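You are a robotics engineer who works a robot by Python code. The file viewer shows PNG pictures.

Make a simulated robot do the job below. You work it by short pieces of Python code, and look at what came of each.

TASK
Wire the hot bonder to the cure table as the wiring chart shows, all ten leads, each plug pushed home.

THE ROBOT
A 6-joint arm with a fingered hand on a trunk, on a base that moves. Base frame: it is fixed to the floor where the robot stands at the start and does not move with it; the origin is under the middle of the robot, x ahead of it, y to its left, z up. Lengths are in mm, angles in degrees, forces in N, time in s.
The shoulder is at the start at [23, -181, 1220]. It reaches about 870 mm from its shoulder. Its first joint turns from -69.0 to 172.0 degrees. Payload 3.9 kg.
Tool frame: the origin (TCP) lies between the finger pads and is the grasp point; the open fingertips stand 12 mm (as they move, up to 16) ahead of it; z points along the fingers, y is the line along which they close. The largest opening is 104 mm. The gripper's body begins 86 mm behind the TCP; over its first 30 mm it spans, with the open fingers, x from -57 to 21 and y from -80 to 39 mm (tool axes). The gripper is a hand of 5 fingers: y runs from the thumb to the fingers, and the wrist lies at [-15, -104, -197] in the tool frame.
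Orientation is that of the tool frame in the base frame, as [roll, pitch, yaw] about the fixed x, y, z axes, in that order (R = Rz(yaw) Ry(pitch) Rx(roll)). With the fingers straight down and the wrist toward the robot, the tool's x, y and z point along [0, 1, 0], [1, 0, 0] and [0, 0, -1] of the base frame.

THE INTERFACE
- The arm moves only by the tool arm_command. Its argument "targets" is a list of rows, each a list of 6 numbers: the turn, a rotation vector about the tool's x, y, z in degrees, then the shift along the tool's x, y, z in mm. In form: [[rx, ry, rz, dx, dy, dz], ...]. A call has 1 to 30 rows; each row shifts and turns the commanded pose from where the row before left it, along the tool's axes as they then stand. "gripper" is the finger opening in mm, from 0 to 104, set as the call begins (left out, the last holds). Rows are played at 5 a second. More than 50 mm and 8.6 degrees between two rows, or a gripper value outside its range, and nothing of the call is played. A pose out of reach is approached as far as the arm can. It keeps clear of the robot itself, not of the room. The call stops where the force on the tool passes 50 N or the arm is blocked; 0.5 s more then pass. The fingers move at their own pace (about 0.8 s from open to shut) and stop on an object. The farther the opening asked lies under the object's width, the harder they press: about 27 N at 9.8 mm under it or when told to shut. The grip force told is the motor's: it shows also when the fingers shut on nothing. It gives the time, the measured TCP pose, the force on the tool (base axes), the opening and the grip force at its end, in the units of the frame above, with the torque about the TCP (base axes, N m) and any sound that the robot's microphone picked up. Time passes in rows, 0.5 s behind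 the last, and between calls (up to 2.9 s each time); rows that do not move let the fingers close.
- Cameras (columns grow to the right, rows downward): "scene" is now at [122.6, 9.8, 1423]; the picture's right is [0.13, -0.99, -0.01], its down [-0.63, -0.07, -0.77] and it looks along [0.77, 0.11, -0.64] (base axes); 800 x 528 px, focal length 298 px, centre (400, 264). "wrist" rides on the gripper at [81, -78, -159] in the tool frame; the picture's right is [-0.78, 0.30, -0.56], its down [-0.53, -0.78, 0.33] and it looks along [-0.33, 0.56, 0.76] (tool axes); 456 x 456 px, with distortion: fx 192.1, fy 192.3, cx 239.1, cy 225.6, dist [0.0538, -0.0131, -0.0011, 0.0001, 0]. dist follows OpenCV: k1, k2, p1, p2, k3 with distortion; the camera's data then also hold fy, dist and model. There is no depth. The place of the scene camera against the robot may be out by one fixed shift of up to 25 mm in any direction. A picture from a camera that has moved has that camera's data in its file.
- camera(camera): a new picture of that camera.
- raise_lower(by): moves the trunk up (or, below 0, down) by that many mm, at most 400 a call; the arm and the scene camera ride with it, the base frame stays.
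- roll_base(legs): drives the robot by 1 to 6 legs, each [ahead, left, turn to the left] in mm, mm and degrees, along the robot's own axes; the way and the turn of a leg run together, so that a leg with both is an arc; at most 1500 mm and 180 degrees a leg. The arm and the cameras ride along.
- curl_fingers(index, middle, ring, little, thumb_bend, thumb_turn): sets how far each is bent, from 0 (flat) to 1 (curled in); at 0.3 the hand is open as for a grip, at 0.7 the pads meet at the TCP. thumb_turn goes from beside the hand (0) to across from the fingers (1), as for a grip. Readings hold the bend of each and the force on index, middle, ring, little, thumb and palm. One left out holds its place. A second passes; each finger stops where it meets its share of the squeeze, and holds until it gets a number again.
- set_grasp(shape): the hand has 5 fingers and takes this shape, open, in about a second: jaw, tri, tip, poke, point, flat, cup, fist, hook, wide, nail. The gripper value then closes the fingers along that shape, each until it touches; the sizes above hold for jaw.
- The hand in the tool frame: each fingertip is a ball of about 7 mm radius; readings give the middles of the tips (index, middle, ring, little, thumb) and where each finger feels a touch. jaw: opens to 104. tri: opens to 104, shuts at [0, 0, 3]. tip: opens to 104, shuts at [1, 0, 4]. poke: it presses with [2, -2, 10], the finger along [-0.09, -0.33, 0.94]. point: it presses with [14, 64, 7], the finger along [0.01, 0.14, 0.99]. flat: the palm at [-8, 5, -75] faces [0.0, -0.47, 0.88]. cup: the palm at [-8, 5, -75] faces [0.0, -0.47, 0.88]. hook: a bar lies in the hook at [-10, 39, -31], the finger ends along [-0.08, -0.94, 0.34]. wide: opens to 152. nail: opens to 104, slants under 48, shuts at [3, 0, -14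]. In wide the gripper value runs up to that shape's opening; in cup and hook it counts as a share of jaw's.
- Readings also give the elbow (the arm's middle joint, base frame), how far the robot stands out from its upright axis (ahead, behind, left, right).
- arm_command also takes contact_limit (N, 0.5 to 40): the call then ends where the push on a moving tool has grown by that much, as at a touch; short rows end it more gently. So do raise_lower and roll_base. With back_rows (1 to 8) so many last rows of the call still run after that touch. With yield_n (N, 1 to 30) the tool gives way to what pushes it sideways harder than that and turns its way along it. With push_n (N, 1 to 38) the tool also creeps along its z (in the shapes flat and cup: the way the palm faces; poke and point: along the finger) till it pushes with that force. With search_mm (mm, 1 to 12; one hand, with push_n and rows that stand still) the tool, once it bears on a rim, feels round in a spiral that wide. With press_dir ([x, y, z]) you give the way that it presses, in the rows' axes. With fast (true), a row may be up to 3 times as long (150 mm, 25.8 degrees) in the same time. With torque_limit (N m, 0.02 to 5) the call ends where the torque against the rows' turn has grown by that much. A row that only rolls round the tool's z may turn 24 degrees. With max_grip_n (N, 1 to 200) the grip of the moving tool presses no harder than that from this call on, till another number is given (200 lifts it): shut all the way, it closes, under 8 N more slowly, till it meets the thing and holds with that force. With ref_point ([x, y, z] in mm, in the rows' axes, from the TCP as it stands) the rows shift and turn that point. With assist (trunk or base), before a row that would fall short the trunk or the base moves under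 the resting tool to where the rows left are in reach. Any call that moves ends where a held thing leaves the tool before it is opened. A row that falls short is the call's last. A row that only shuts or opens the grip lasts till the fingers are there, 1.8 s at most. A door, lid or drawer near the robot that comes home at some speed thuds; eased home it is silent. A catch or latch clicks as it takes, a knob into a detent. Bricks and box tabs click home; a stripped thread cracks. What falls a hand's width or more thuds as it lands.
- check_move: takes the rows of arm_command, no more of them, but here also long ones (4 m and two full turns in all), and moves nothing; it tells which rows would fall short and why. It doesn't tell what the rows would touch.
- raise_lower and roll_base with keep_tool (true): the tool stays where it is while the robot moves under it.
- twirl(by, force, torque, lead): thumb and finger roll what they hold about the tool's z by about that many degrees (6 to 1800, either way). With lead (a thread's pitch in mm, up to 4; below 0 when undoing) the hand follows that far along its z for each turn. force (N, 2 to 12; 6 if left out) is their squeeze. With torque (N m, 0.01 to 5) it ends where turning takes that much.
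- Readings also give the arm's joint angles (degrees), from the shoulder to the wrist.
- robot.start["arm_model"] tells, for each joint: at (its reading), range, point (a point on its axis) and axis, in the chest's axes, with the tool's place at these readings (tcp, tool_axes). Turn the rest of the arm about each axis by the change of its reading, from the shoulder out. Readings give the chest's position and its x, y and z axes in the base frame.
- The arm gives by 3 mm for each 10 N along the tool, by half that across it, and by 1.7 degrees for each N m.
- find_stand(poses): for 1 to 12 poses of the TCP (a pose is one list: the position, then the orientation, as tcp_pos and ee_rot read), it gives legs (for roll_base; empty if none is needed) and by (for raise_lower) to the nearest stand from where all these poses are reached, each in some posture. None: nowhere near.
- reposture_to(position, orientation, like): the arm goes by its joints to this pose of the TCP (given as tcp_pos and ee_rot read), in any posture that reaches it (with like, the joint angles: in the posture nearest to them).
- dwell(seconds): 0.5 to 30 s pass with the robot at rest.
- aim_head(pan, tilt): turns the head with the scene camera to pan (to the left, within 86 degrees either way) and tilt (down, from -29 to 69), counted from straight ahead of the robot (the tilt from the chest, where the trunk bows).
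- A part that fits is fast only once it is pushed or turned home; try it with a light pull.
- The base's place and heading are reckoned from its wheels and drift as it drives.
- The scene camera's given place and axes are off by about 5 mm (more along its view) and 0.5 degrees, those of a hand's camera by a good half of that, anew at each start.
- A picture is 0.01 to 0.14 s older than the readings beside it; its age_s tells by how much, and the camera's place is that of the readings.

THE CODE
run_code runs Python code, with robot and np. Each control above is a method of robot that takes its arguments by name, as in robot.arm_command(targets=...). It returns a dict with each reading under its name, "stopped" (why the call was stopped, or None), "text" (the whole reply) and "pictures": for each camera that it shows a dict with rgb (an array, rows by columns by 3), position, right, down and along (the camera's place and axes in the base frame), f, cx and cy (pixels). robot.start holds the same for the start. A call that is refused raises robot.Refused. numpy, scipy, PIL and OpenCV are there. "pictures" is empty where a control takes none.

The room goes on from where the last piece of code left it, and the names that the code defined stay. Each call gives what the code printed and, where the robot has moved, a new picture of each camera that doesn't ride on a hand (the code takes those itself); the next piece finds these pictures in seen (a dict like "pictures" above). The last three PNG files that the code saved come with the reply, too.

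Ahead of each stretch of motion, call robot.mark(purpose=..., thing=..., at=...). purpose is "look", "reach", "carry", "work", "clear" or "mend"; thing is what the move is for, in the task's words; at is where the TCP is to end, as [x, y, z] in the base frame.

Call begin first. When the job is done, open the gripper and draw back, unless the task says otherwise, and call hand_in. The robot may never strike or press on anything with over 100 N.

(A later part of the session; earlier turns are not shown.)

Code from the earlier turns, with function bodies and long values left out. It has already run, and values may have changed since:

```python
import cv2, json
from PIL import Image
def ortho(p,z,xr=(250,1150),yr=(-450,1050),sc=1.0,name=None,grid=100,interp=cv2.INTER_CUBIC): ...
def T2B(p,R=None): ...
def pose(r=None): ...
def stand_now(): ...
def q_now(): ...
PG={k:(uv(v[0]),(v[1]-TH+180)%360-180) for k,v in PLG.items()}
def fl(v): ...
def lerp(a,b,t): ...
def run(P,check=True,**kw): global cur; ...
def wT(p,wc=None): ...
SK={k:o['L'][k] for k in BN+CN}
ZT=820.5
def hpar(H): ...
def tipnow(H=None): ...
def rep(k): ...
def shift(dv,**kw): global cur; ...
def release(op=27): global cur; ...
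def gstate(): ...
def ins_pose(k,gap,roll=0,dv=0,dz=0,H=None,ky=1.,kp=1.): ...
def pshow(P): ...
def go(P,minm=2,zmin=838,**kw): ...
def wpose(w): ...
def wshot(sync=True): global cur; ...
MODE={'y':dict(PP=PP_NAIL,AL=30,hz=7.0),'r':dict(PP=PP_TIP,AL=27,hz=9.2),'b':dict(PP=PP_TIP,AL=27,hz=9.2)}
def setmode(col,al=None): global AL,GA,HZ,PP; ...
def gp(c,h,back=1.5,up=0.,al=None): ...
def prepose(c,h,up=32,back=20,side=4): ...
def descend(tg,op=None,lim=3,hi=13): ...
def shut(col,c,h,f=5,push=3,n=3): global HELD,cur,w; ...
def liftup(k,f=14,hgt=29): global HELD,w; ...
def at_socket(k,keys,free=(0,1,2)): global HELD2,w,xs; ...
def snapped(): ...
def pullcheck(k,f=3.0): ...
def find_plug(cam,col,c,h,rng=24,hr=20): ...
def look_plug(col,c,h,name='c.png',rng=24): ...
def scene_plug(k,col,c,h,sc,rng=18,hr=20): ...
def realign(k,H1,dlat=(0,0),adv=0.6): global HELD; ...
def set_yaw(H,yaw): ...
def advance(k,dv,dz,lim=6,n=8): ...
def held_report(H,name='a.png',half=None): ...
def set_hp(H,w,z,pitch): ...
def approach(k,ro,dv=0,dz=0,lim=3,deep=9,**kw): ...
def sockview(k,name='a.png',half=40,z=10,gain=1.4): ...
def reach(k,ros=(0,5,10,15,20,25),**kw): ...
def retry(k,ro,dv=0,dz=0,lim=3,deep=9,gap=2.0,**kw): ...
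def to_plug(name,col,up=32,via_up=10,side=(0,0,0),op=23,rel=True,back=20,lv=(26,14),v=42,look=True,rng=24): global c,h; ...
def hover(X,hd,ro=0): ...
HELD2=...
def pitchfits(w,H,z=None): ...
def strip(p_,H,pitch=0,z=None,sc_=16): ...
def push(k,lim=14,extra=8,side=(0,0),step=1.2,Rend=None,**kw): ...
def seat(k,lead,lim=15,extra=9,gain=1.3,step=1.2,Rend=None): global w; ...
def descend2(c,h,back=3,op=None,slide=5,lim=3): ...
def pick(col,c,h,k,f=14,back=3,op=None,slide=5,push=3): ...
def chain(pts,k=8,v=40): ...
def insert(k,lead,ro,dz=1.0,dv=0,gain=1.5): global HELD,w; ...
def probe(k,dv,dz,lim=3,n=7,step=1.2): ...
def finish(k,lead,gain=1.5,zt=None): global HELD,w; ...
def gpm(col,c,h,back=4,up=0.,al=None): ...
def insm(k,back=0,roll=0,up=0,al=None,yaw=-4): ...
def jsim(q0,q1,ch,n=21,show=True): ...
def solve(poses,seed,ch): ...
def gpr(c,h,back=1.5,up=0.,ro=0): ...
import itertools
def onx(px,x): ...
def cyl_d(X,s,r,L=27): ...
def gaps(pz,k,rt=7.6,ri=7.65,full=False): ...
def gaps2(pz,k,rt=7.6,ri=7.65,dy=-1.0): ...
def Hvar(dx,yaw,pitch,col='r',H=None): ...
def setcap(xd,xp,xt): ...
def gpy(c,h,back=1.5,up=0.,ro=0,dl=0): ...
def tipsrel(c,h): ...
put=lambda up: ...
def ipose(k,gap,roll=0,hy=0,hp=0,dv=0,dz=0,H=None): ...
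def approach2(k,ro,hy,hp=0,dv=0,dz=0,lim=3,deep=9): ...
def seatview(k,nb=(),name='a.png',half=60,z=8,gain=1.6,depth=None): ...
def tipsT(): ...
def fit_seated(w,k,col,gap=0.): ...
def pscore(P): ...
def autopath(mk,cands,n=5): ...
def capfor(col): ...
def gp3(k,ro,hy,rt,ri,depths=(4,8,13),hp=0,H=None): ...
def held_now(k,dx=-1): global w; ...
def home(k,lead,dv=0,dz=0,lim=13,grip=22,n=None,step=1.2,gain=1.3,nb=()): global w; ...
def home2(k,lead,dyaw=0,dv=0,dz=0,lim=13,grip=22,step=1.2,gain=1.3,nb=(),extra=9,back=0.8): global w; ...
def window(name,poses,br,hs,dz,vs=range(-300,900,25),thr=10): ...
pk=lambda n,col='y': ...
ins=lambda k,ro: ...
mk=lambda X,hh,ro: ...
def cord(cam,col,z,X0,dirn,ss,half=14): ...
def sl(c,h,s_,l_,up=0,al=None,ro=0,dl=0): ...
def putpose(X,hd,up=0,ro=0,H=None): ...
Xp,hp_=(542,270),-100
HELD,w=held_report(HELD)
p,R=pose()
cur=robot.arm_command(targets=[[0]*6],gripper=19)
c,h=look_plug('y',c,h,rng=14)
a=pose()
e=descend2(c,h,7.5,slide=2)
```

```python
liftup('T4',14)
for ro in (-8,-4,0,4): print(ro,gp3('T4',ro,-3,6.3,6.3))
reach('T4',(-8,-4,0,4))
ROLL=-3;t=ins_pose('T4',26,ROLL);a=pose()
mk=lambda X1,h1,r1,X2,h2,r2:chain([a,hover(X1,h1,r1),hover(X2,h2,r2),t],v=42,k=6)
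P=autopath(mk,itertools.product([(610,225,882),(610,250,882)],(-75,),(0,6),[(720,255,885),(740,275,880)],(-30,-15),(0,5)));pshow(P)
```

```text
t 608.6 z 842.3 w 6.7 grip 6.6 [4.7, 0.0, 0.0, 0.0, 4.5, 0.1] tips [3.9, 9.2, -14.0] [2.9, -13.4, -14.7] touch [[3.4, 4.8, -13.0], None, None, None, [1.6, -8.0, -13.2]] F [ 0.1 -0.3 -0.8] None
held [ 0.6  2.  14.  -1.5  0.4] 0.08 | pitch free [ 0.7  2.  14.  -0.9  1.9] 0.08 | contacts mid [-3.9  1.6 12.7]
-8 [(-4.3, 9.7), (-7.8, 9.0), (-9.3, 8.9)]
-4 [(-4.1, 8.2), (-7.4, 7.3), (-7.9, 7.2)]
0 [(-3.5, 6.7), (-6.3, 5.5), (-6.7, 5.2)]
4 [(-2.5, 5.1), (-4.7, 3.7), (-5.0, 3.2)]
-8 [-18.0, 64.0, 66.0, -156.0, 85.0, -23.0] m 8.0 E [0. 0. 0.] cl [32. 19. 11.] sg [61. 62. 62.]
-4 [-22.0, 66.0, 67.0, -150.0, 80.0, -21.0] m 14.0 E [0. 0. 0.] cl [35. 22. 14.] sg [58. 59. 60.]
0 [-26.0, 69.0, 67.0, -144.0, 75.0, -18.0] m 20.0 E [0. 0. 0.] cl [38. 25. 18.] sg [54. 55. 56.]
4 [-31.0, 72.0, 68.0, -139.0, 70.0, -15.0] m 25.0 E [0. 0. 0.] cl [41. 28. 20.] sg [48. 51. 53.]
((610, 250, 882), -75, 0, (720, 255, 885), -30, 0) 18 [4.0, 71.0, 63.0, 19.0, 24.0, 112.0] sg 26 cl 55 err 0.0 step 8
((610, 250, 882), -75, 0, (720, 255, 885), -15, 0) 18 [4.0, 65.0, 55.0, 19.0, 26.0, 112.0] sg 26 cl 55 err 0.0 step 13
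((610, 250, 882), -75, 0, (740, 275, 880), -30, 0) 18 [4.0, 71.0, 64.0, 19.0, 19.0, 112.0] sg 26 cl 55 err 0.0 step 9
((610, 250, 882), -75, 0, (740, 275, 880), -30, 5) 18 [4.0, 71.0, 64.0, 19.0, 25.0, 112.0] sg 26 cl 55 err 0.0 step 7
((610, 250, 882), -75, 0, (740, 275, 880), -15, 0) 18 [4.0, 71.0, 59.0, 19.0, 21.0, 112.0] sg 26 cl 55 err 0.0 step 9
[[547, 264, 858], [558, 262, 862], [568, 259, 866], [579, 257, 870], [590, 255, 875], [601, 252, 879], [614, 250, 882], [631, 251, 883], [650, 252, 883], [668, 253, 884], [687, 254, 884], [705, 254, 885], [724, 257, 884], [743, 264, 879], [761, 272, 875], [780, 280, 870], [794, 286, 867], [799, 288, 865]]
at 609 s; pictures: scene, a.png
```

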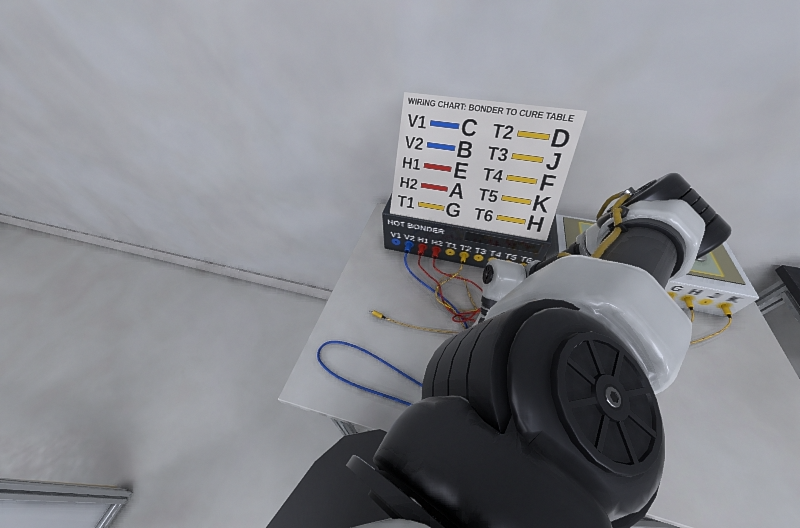

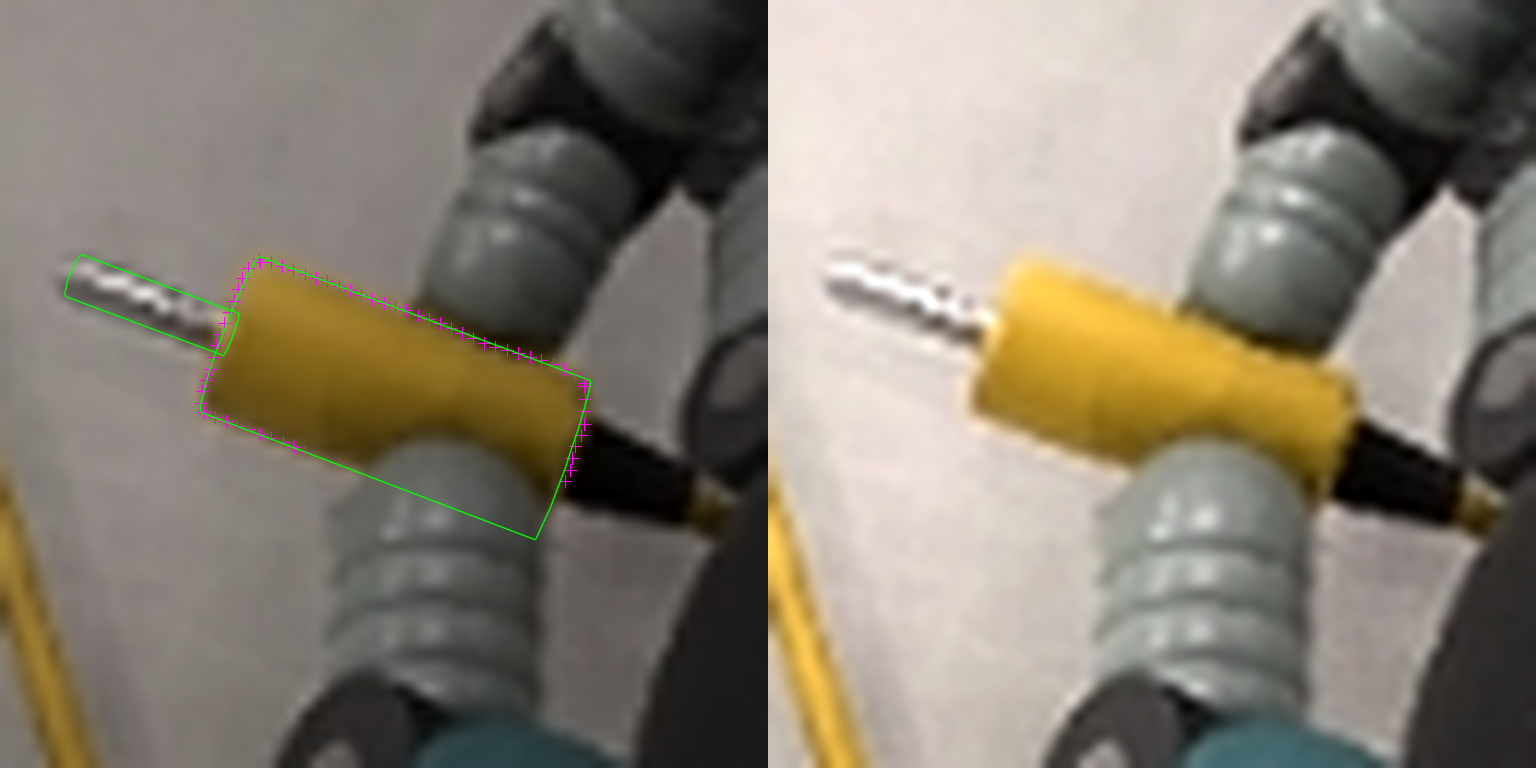

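```python
ROLL=0;t=ins_pose('T4',26,ROLL)
P=mk((615,255,884),-75,-1,(735,270,886),-26,2)
print(go(P,gripper=0,max_grip_n=18));gstate()
at_socket('T4',['T1','T3','T4']);rep('T4');pitchfits(w,HELD2)
```

```text
{'n': 18, 'err': np.float64(0.0), 'margin': [5.0, 70.0, 62.0, 23.0, 22.0, 112.0], 'clear': 59, 'sigma': 26, 'step': 7, 'zmin': 844, 'qend': [-36.0, 73.0, 79.0, -141.0, 77.0, -7.0]}
True
t 613.3 z 851.7 w 6.0 grip 8.4 [6.7, 0.0, 0.0, 0.0, 6.0, 0.1] tips [3.9, 9.2, -14.0] [2.2, -12.4, -14.6] touch [[2.8, 4.7, -11.8], None, None, None, [1.9, -6.9, -13.5]] F [-0.6 -0.5  0.5] None
held [ 0.3  2.8 14.  -0.7  0.4] 0.15 | pitch free [ 0.4  2.8 14.  -0.3  1.3] 0.15 | contacts mid [-3.9  1.1 12.3]
sock [ 1.63 -1.47 -0.04  0.    0.  ] {'T1': 157, 'T3': 84, 'T4': 67} 0.08
tip-socket [-29.   -0.1   1.3] F [-0.6 -0.5  0.5] w 6.0 touch [[2.8, 4.7, -11.8], [1.9, -6.9, -13.5]] []
[([-0.1, 2.8, 14.0, -4.4, -7.0], 0.13), ([0.4, 2.8, 14.0, -0.3, 1.3], 0.14), ([0.5, 2.8, 14.0, 3.3, 8.1], 0.1)]
at 613 s; pictures: scene, a.png, b.png
```

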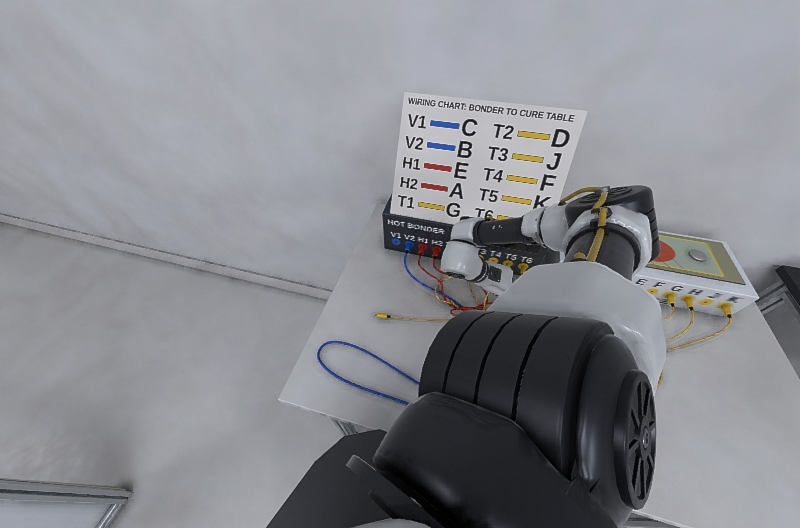

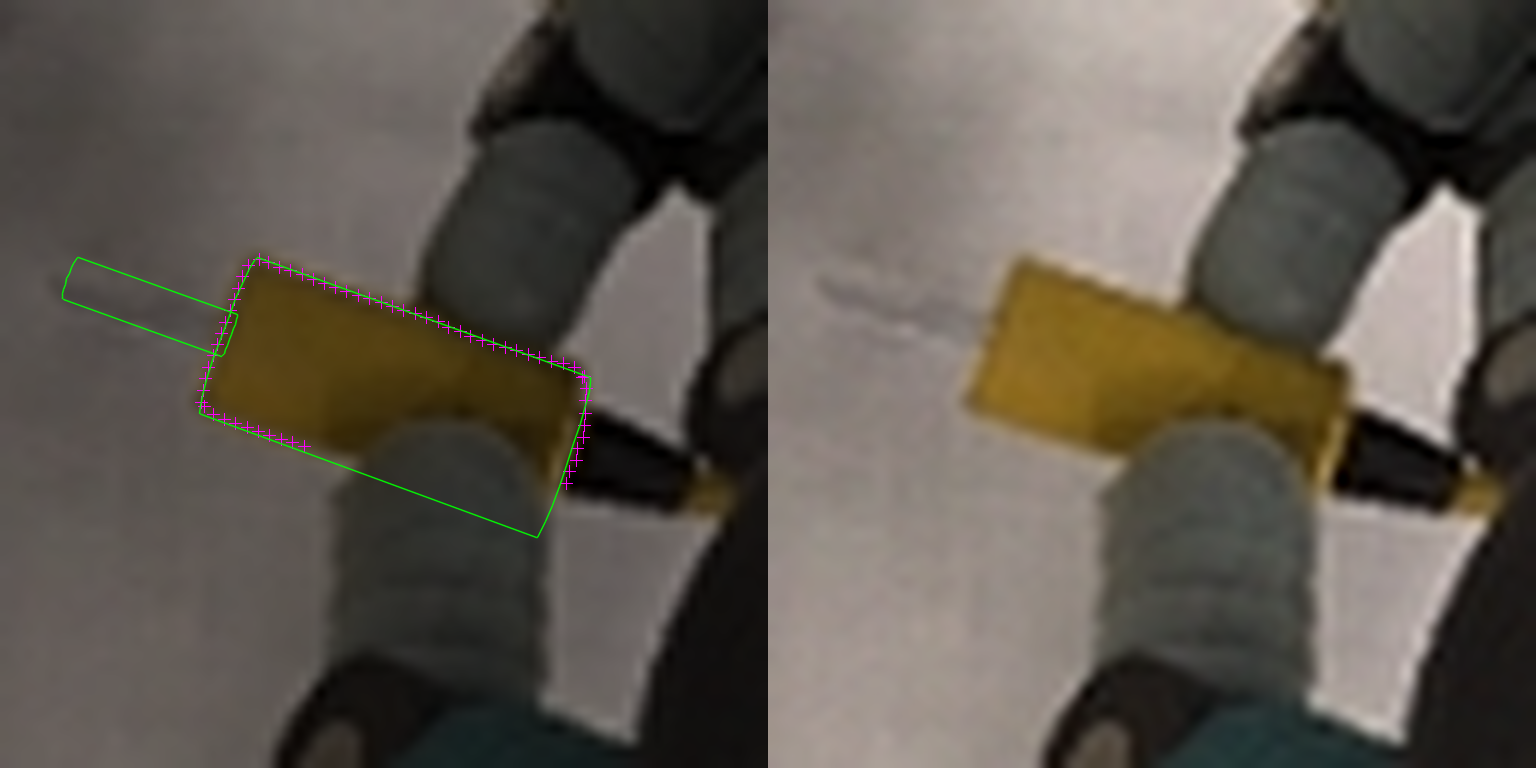

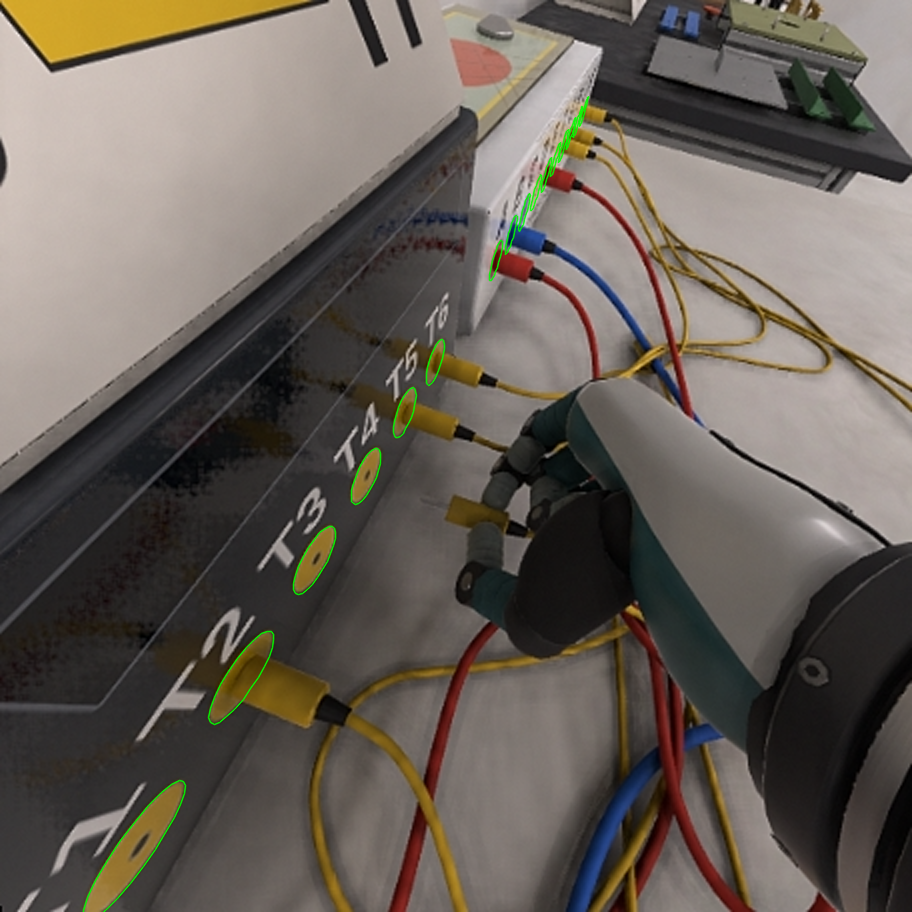

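```python
import inspect
print(hpar(HELD), hpar(HELD2), ROLL)
HELD=set_hp(HELD2,w,12.3,0.5)
print((tipnow()-SK['T4']).round(2))
print(insert('T4','yb',0,dz=0.2))
```

```text
[ 0.56  1.96 14.01 -1.52  0.4 ] [ 0.29  2.84 14.01 -0.72  0.4 ] 0
held [ 0.4  2.  12.3 -0.6  0.5]
[-29.14   0.29  -0.35]
STOP stopped in row 10: the force on the tool changed by as much as was asked; the commanded pose now lies on the row's line, as far along as the tool got
tip-socket [ 2.4  0.3 -0.7] F [-0.7 -1.7 -1.3] w 6.0 touch [[5.2, 5.0, -9.4], [2.9, -7.1, -12.2]] ["stopped in row 10: the force on the tool changed by as much as was asked; the commanded pose now lies on the row's line, as far along as the tool got"]
tip-socket (picture) [ 2.7  0.4 -1.7]
held now [ 0.4  1.6 12.3 -1.8  0.5] 0.13
yaw -1.1 tip [ 2.7 -0.5 -1.7]
STOP stopped in row 7: the force on the tool changed by as much as was asked; the commanded pose now lies on the row's line, as far along as the tool got
tip-socket [ 7.2  0.9 -0.6] F [1.5 0.3 0.6] w 5.0 touch [[4.4, 3.8, -10.6], [3.2, -7.8, -12.1]] ["stopped in row 7: the force on the tool changed by as much as was asked; the commanded pose now lies on the row's line, as far along as the tool got"]
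STOP stopped in row 13: the force on the tool changed by as much as was asked; the commanded pose now lies on the row's line, as far along as the tool got
tip-socket [11.7  0.6 -1.1] F [-4.3  2.1  1.7] w 6.2 touch [[4.4, 3.9, -11.1], [3.8, -9.1, -12.7]] ["stopped in row 13: the force on the tool changed by as much as was asked; the commanded pose now lies on the row's line, as far along as the tool got"]
t 621.1 z 851.3 w 6.2 grip 18.1 [17.8, 0.0, 0.0, 0.1, 19.0, 0.1] tips [4.2, 8.3, -14.6] [2.6, -13.5, -15.0] touch [[4.4, 3.9, -11.1], None, None, None, [3.8, -9.1, -12.7]] F [-4.3  2.1  1.7] stopped in row 13: the force on the tool changed by as much as was asked; the commanded pose now lies on the row's line, as far along as the tool got
tip-socket (picture) [12.5  0.1 -0.4]
False
at 621 s; pictures: scene, b.png, a.png
```

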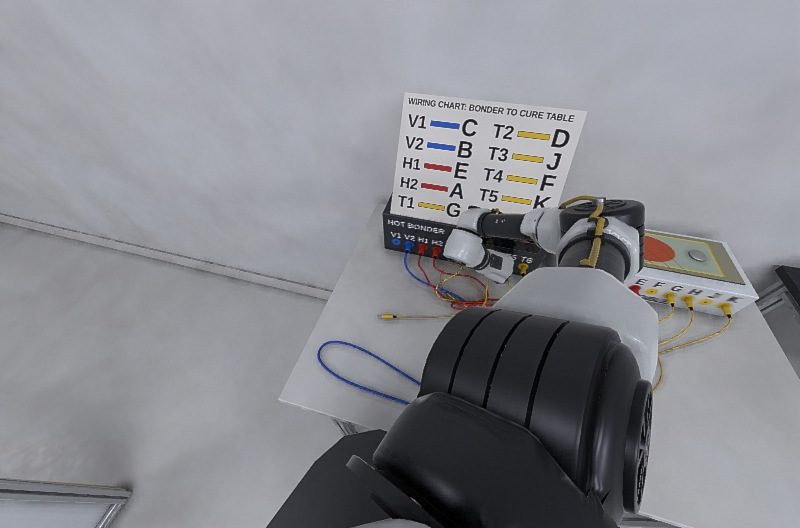

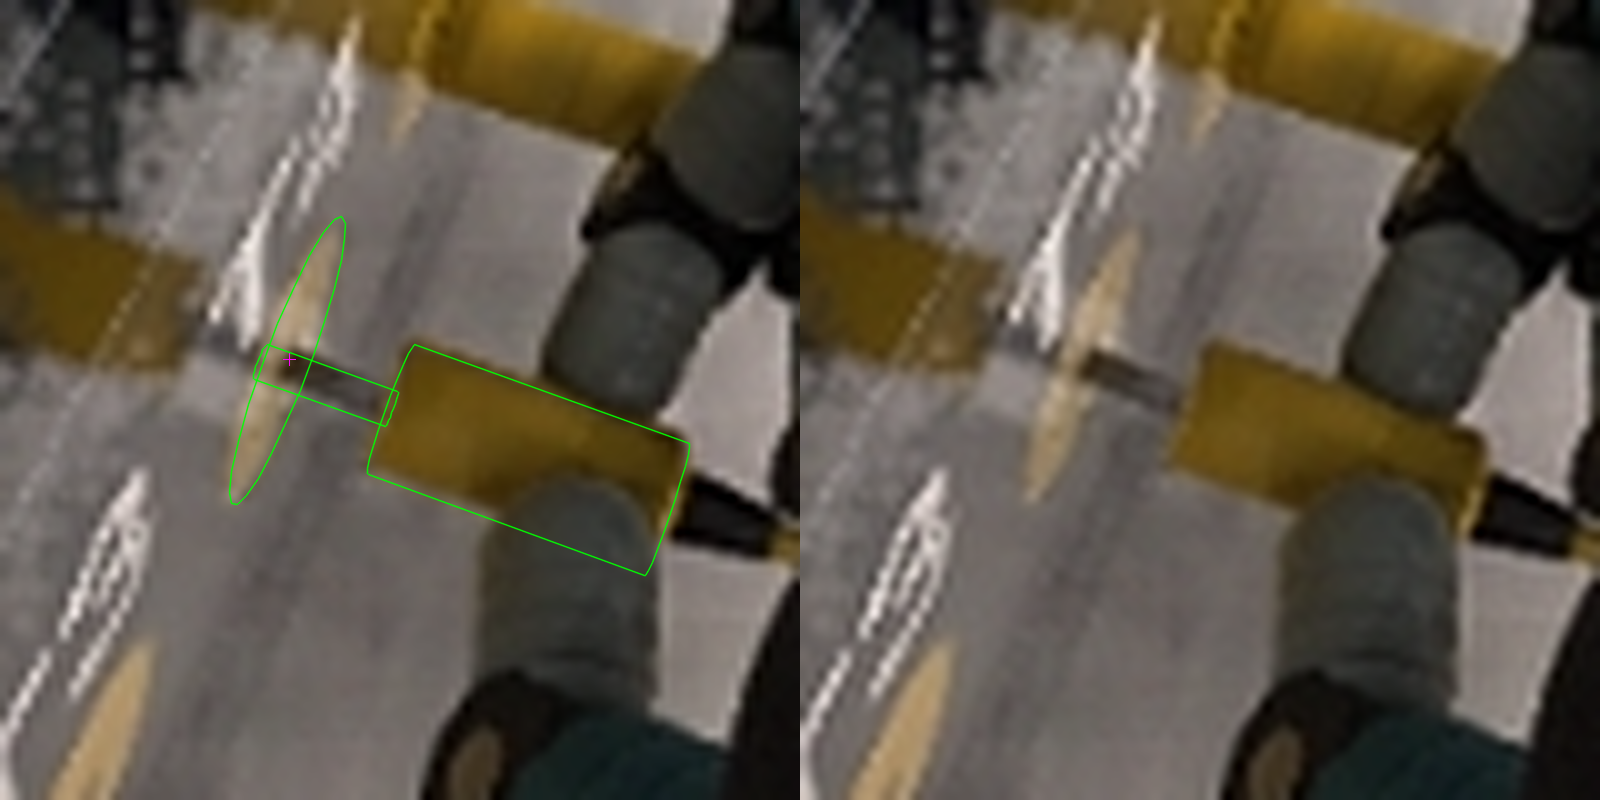

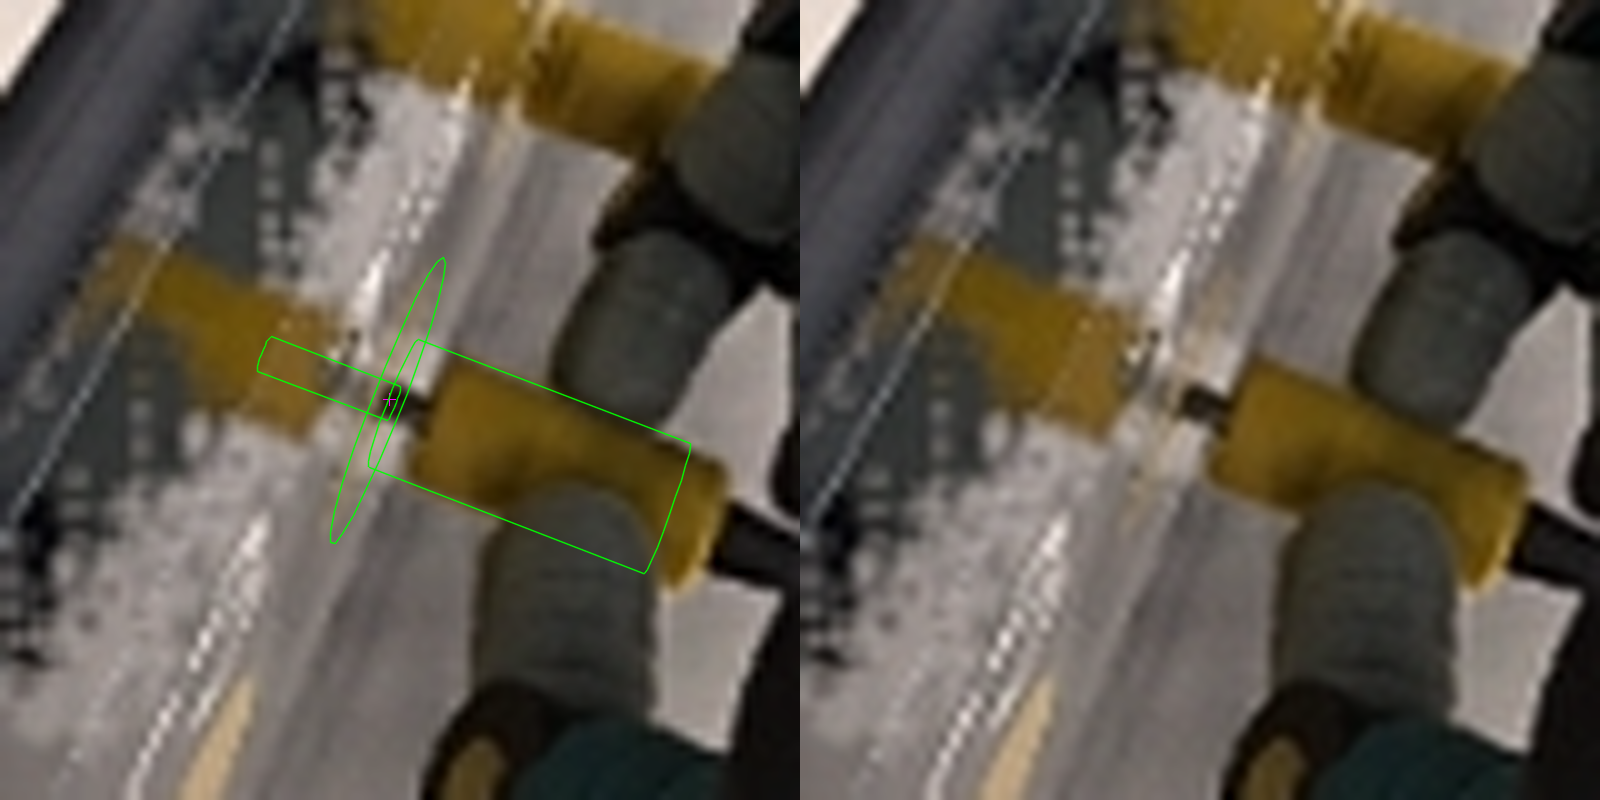

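```python
H1,yaw=held_now('T4',dx=-3)
print(gp3('T4',0,0,0,0) if False else '')
```

```text
held [-3.8  2.5 12.3 -4.3  0.5] 0.13 tip [ 8.2 -0.3 -0.3] world yaw -2.2 F [-4.3  2.1  1.7]
at 621 s; pictures: none, as the robot has not moved
```

```python
HELD=H1
print(home2('T4','yb',dyaw=0.5,dv=1.0,dz=0.9,lim=13,grip=24,nb=[('T5','y')],back=1.2))
gstate()
```

```text
STOP stopped in row 13: the force on the tool changed by as much as was asked; the commanded pose now lies on the row's line, as far along as the tool got
tip-socket [13.5 -0.5 -0. ] F [-4.1  0.7  0.2] w 5.3 touch [[4.8, 5.1, -9.4], [2.8, -8.3, -11.8]] ['heard: snap', "stopped in row 13: the force on the tool changed by as much as was asked; the commanded pose now lies on the row's line, as far along as the tool got"]
pull: from 4.1 to 1.8 moved -2.2 of 4.0
tip-socket [11.4 -0.1  1. ] F [ 1.8  1.  -1. ] w 5.2 touch [[9.0, 4.5, -8.2], [4.0, -8.7, -11.5]] []
holds True
True
t 625.1 z 853.9 w 5.2 grip 17.6 [11.9, 0.0, 0.1, 0.0, 12.7, 0.0] tips [6.0, 9.5, -11.9] [3.6, -12.2, -14.9] touch [[9.0, 4.5, -8.2], None, None, None, [4.0, -8.7, -11.5]] F [ 1.8  1.  -1. ] None
at 625 s; pictures: scene, a.png
```

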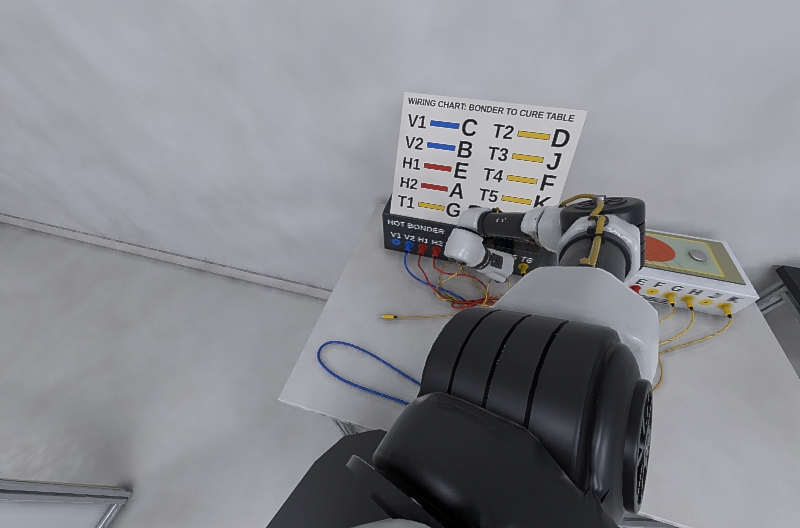

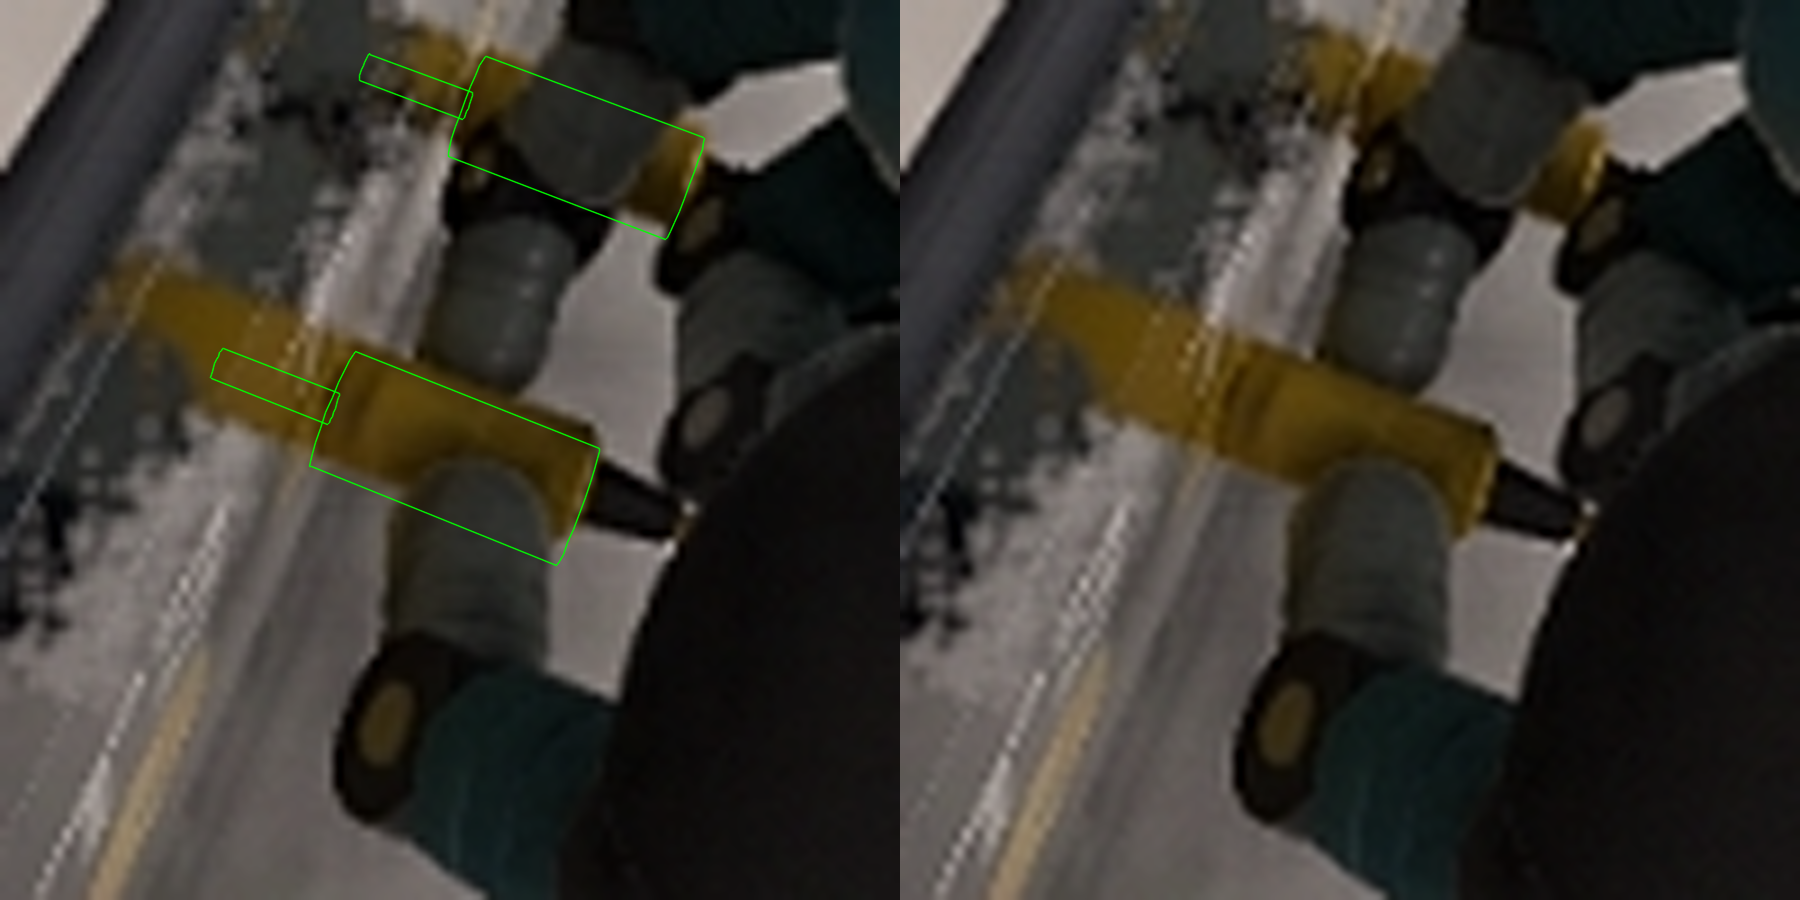

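```python
w=wshot();Image.fromarray(cv2.resize(np.clip(w['rgb']*1.4,0,255).astype(np.uint8),None,fx=2.5,fy=2.5,interpolation=cv2.INTER_CUBIC)).save('a.png')
```

```text
at 625 s; pictures: a.png
```

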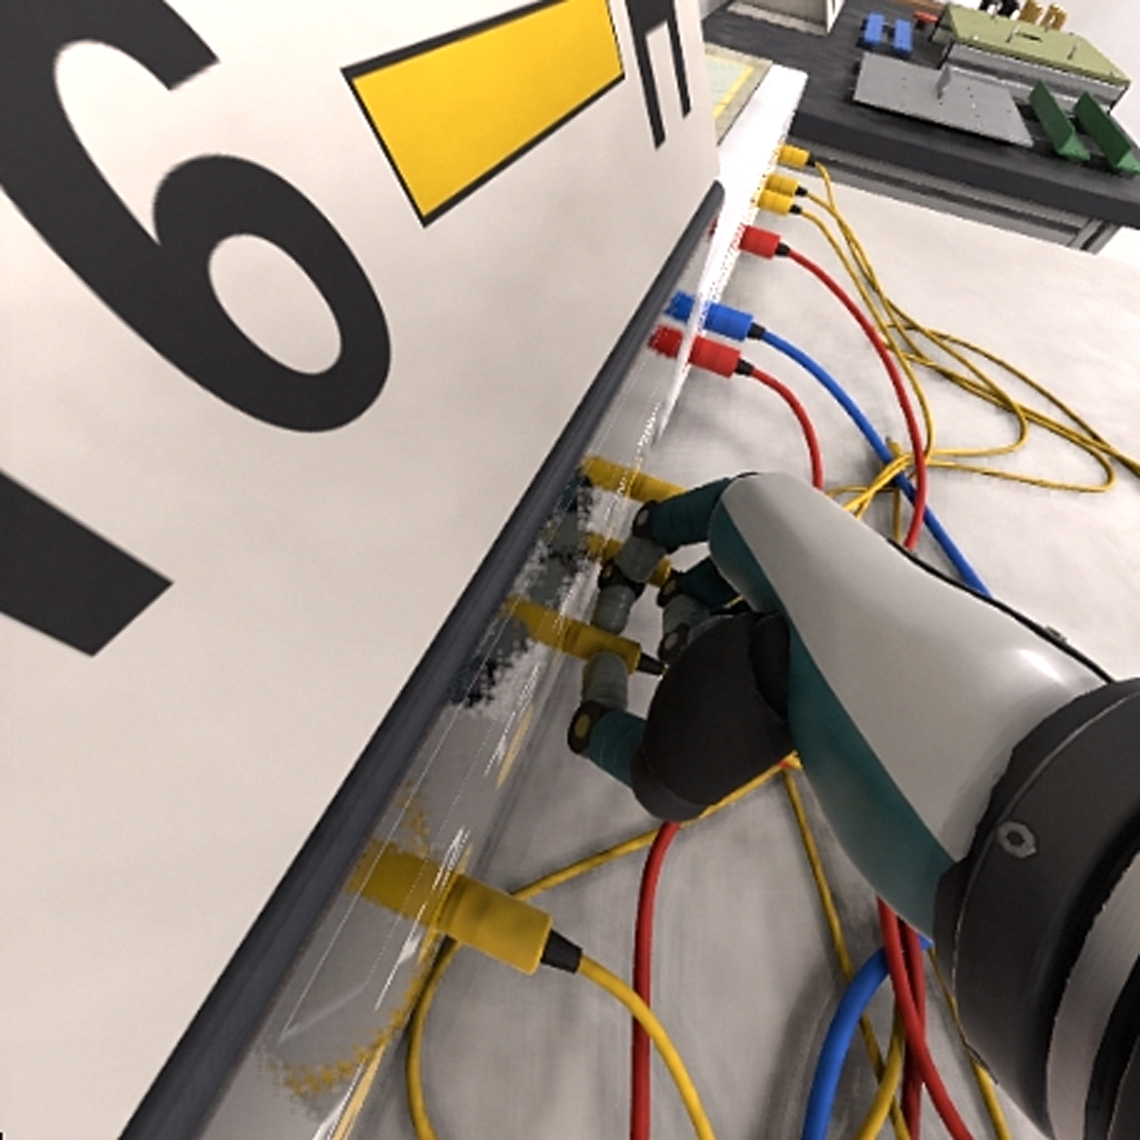

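```python
print(MODE); print(PG)
print(q_now().round(), stand_now())
```

```text
{'y': {'PP': array([  2.5,   0. , -14.7]), 'AL': 28, 'hz': 7.0}, 'r': {'PP': array([  2.5,   0. , -14.7]), 'AL': 26, 'hz': 7.0}, 'b': {'PP': array([  2.5,   0. , -14.7]), 'AL': 26, 'hz': 7.0}}
{'bL1': (array([451.24, 315.84, 829.86]), np.float64(-98.08808853073552)), 'bL2': (array([410.31, 322.87, 829.86]), np.float64(-99.3330783677965)), 'r1a': (array([593.35, 346.32, 828.15]), np.float64(-153.45840943159575)), 'r1b': (array([550.4, 381.3, 828.1]), -135.0), 'r2a': (array([840.47, 256.94, 828.  ]), np.float64(55.44791247160339)), 'r2b': (array([660.83,  71.61, 829.86]), np.float64(-96.12079017057843)), 'ya1': (array([667.75, 565.19, 828.36]), np.float64(96.57156420314129)), 'ya2': (array([630.71, 574.57, 826.8 ]), np.float64(71.72110105627577)), 'yb1': (array([722. ,  95. , 826.8]), -60.0), 'yb2': (array([631.21, 206.76, 826.8 ]), np.float64(-61.68888565594221)), 'yc1': (array([438.03, 225.09, 826.8 ]), np.float64(174.71904129800177)), 'yc2': (array([457.15, 179.34, 826.8 ]), np.float64(-156.9268208430257)), 'yd1': (array([480.85,  92.28, 826.8 ]), np.float64(123.97304817376373)), 'yd2': (array([393.83, 101.77, 826.8 ]), np.float64(142.2800501840158)), 'bR1': (array([638. , -70. , 828.2]), 52.0), 'bR2': (array([560.78,  64.95, 827.5 ]), np.float64(106.02469632775166)), 'ye1': (array([725.32, -96.33, 826.8 ]), np.float64(76.41869651535912)), 'ye2': (array([696.65, -57.93, 826.8 ]), np.float64(43.3095233603596)), 'yf1': (array([ 802.23, -233.15,  826.8 ]), np.float64(37.436378693633856)), 'yf2': (array([ 771.2 , -186.36,  828.36]), np.float64(21.291470908680026))}
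[ -31.   72.   71. -142.   74.  -15.] (np.float64(132.41500019215096), np.float64(401.20635789770586), np.float64(69.90166479186085), 119.89999999999986)
at 625 s; pictures: none, as the robot has not moved
```

```python
release(18)
a=pose()
mk=lambda hd,z,r: chain([a,(a[0]+[-6,0,14],a[1]),(a[0]+[-22,0,42],a[1]),hover([770,235,z],hd*0.4,r),hover([700,135,ZT+70],hd)])
P=autopath(mk,[(hd,z,r) for hd in (-60,-55) for z in (915,930) for r in (0,8)])
robot.mark(purpose='reach',thing='other plug of the T4 lead',at=fl(T2B(P[-1][0])))
go(P)
w=wshot();cam=wT(w)
Image.fromarray(cv2.resize(np.clip(w['rgb']*1.2,0,255).astype(np.uint8),None,fx=2.5,fy=2.5,interpolation=cv2.INTER_CUBIC)).save('a.png')
ortho(cam,ZT+4,(580,860),(-100,320),3.5,'b.png',grid=20);
```

```text
(-60, 915, 0) 11 [-13.0, 51.0, 63.0, 29.0, 30.0, 153.0] sg 2 cl 42 err 53.0 step 27
(-55, 915, 0) 10 [-21.0, 36.0, 65.0, 29.0, 36.0, 150.0] sg 1 cl 42 err 58.3 step 37
(-60, 915, 8) 11 [-31.0, 34.0, 61.0, 29.0, 29.0, 150.0] sg 32 cl 42 err 65.0 step 53
(-60, 930, 0) 11 [-29.0, 36.0, 63.0, 29.0, 22.0, 152.0] sg 3 cl 42 err 69.9 step 54
(-55, 915, 8) 11 [-31.0, 43.0, 60.0, 28.0, 27.0, 149.0] sg 10 cl 41 err 71.2 step 52
{'n': 11, 'err': np.float64(53.0), 'margin': [-13.0, 51.0, 63.0, 29.0, 30.0, 153.0], 'clear': 42, 'sigma': 2, 'step': 27, 'zmin': 874, 'qend': [-79.0, 88.0, 67.0, -71.0, 62.0, 18.0]}
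NOT RUN 887.804235633736
at 626 s; pictures: scene, a.png, b.png
```

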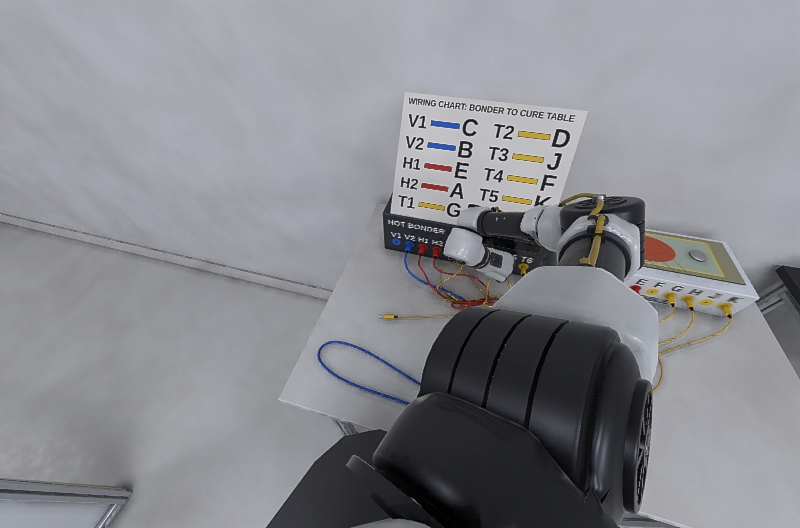

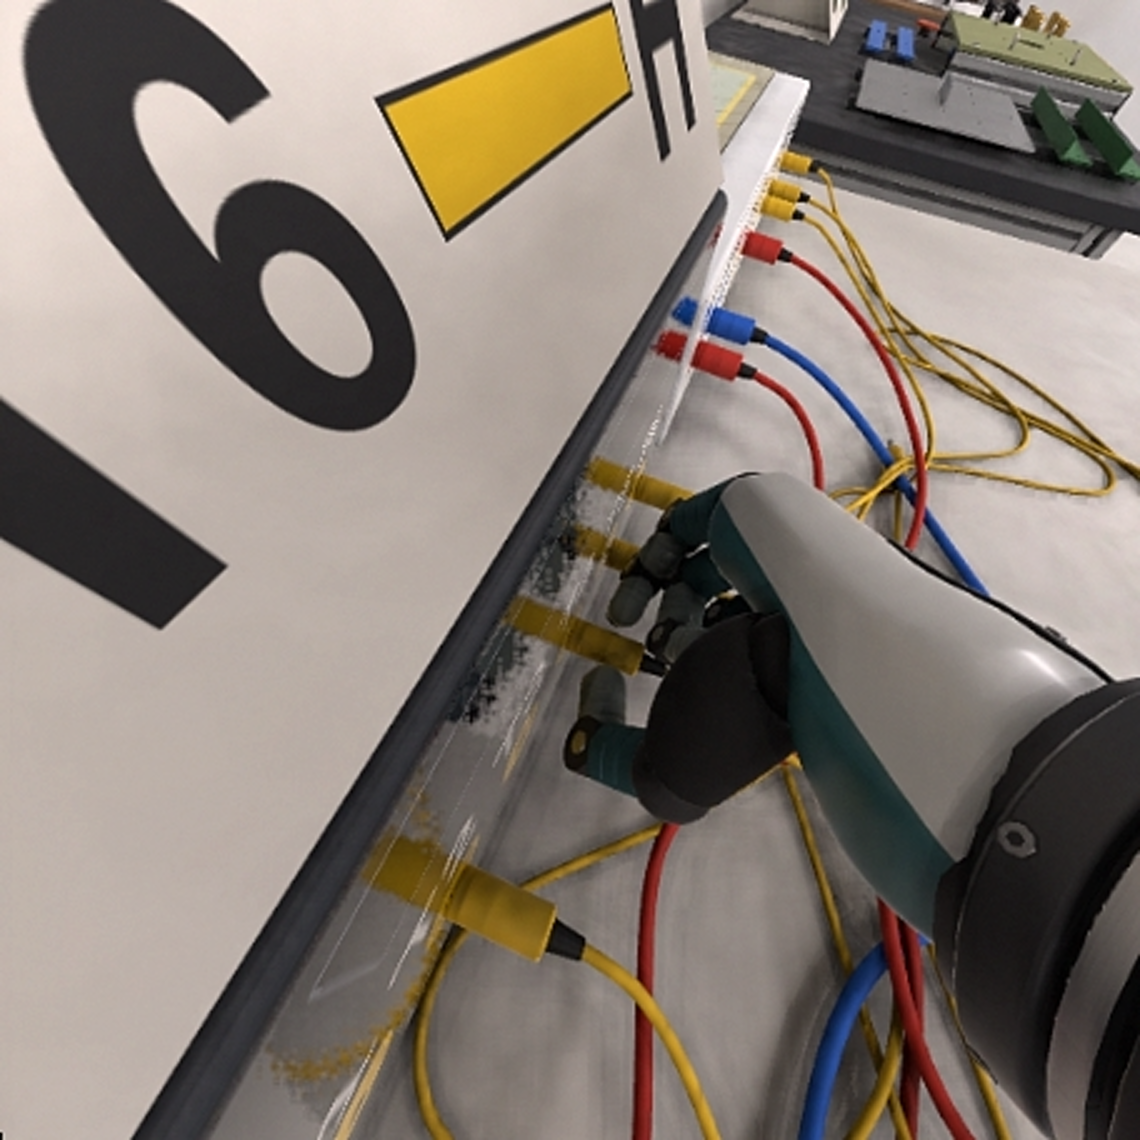

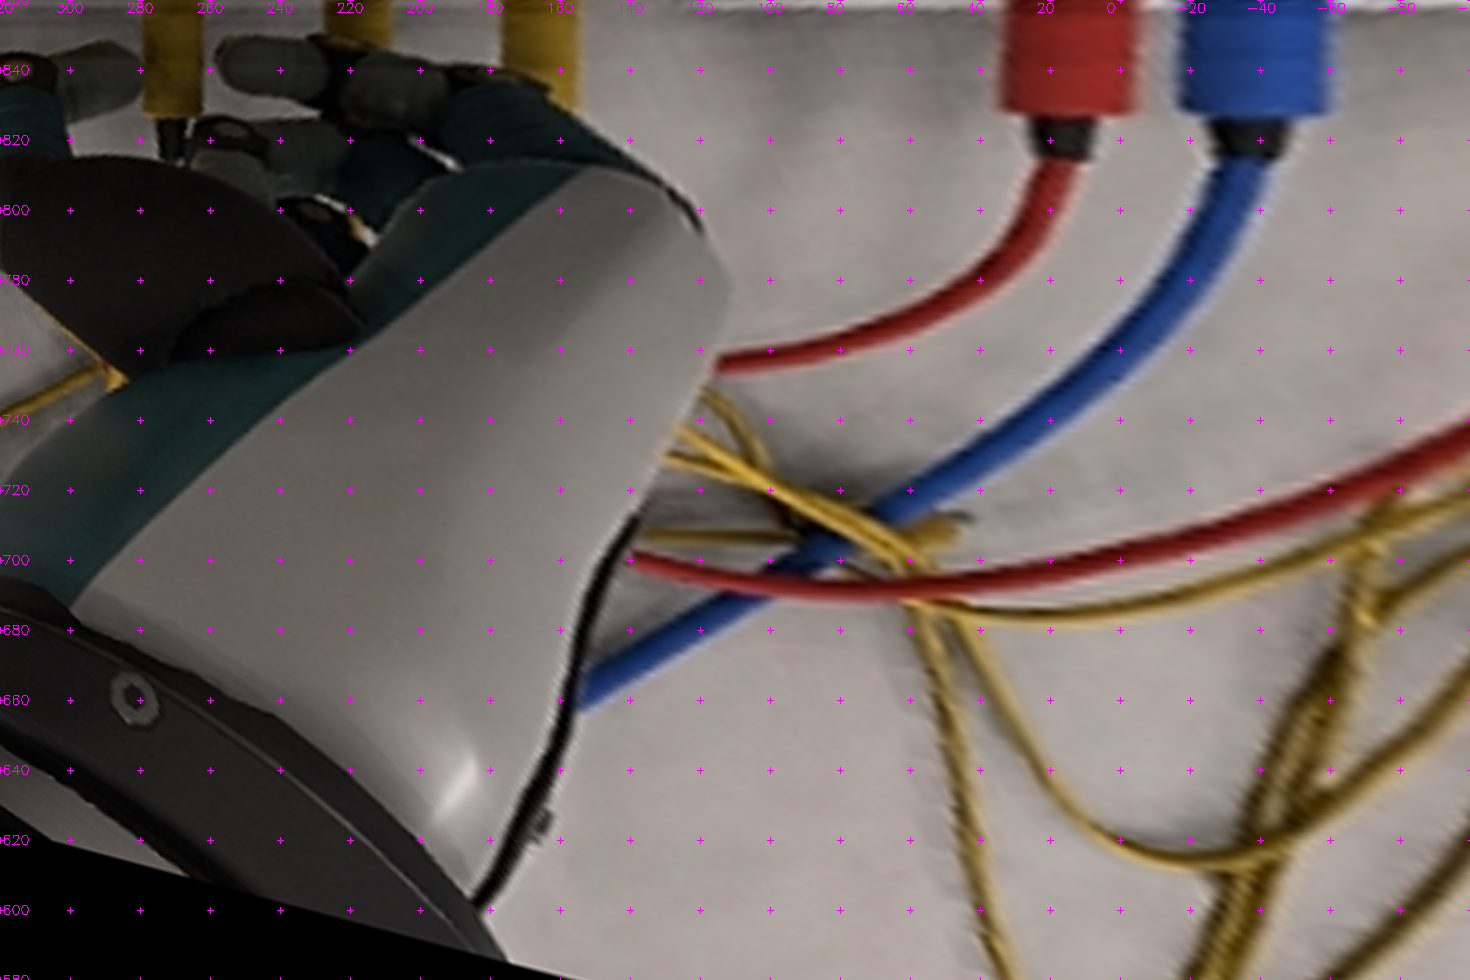

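```python
BR='P-'
for hd in (-95,-85,-70,-55):
    try:
        window('yb1 %d'%hd,[gpm('y',(707,60),hd,10),gpm('y',(707,60),hd,10,40),gpm('y',(707,150),hd,10),gpm('y',(707,150),hd,10,50)],BR,[40,50,60,70,80],120)
    except Exception as e: print(repr(e));break
window('F',ins('F',8),BR,[40,50,55,60,65,70],120)
```

```text
yb1 -95 P- 120 
yb1 -85 P- 120 
yb1 -70 P- 120 h60:400..425 h70:350..350
yb1 -55 P- 120 h50:475..525 h60:375..525 h70:275..300 h80:175..175
F P- 120 h50:150..300 h55:75..300 h60:0..150 h65:-50..75 h70:-125..0
at 626 s; pictures: none, as the robot has not moved
```

```python
for br in ('P-','N'):
  for dz in (0,60,120,180):
    for hd in (-85,-70):
        window('yb1 %d'%hd,[gpm('y',(707,60),hd,10),gpm('y',(707,60),hd,10,40),gpm('y',(707,150),hd,10),gpm('y',(707,150),hd,10,40)],br,[-20,0,20,30,40,50,60,70,80,90],dz,vs=range(-400,900,50),thr=6)
for br in ('P-','N'):
  for dz in (0,60,120):
    window('F',ins('F',8),br,[0,20,30,40,50,60,70],dz,vs=range(-400,900,50))
```

```text
yb1 -85 P- 0 
yb1 -70 P- 0 
yb1 -85 P- 60 
yb1 -70 P- 60 h50:500..500
yb1 -85 P- 120 
yb1 -70 P- 120 h60:400..450 h70:350..400
yb1 -85 P- 180 
yb1 -70 P- 180 h70:250..300 h80:300..350
yb1 -85 N 0 
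yb1 -70 N 0 
yb1 -85 N 60 
yb1 -70 N 60 
yb1 -85 N 120 
yb1 -70 N 120 h60:450..450 h70:300..300
yb1 -85 N 180 
yb1 -70 N 180 h70:300..400 h80:200..450 h90:100..200
F P- 0 h30:350..400 h40:150..200 h50:50..50 h60:-100..-100
F P- 60 h40:250..350 h50:100..150 h60:-50..0 h70:-150..-100
F P- 120 h50:150..300 h60:0..150 h70:-100..0
F N 0 h0:100..350 h20:-100..400 h30:-150..400 h40:-200..150 h50:-250..-250
F N 60 h0:100..250 h20:-50..350 h30:-100..350 h40:-150..400 h50:-200..50 h60:-250..-250 h70:-300..-300
F N 120 h30:0..250 h40:-50..300 h50:-150..350 h60:-200..-50 h70:-250..-250
at 626 s; pictures: none, as the robot has not moved
```

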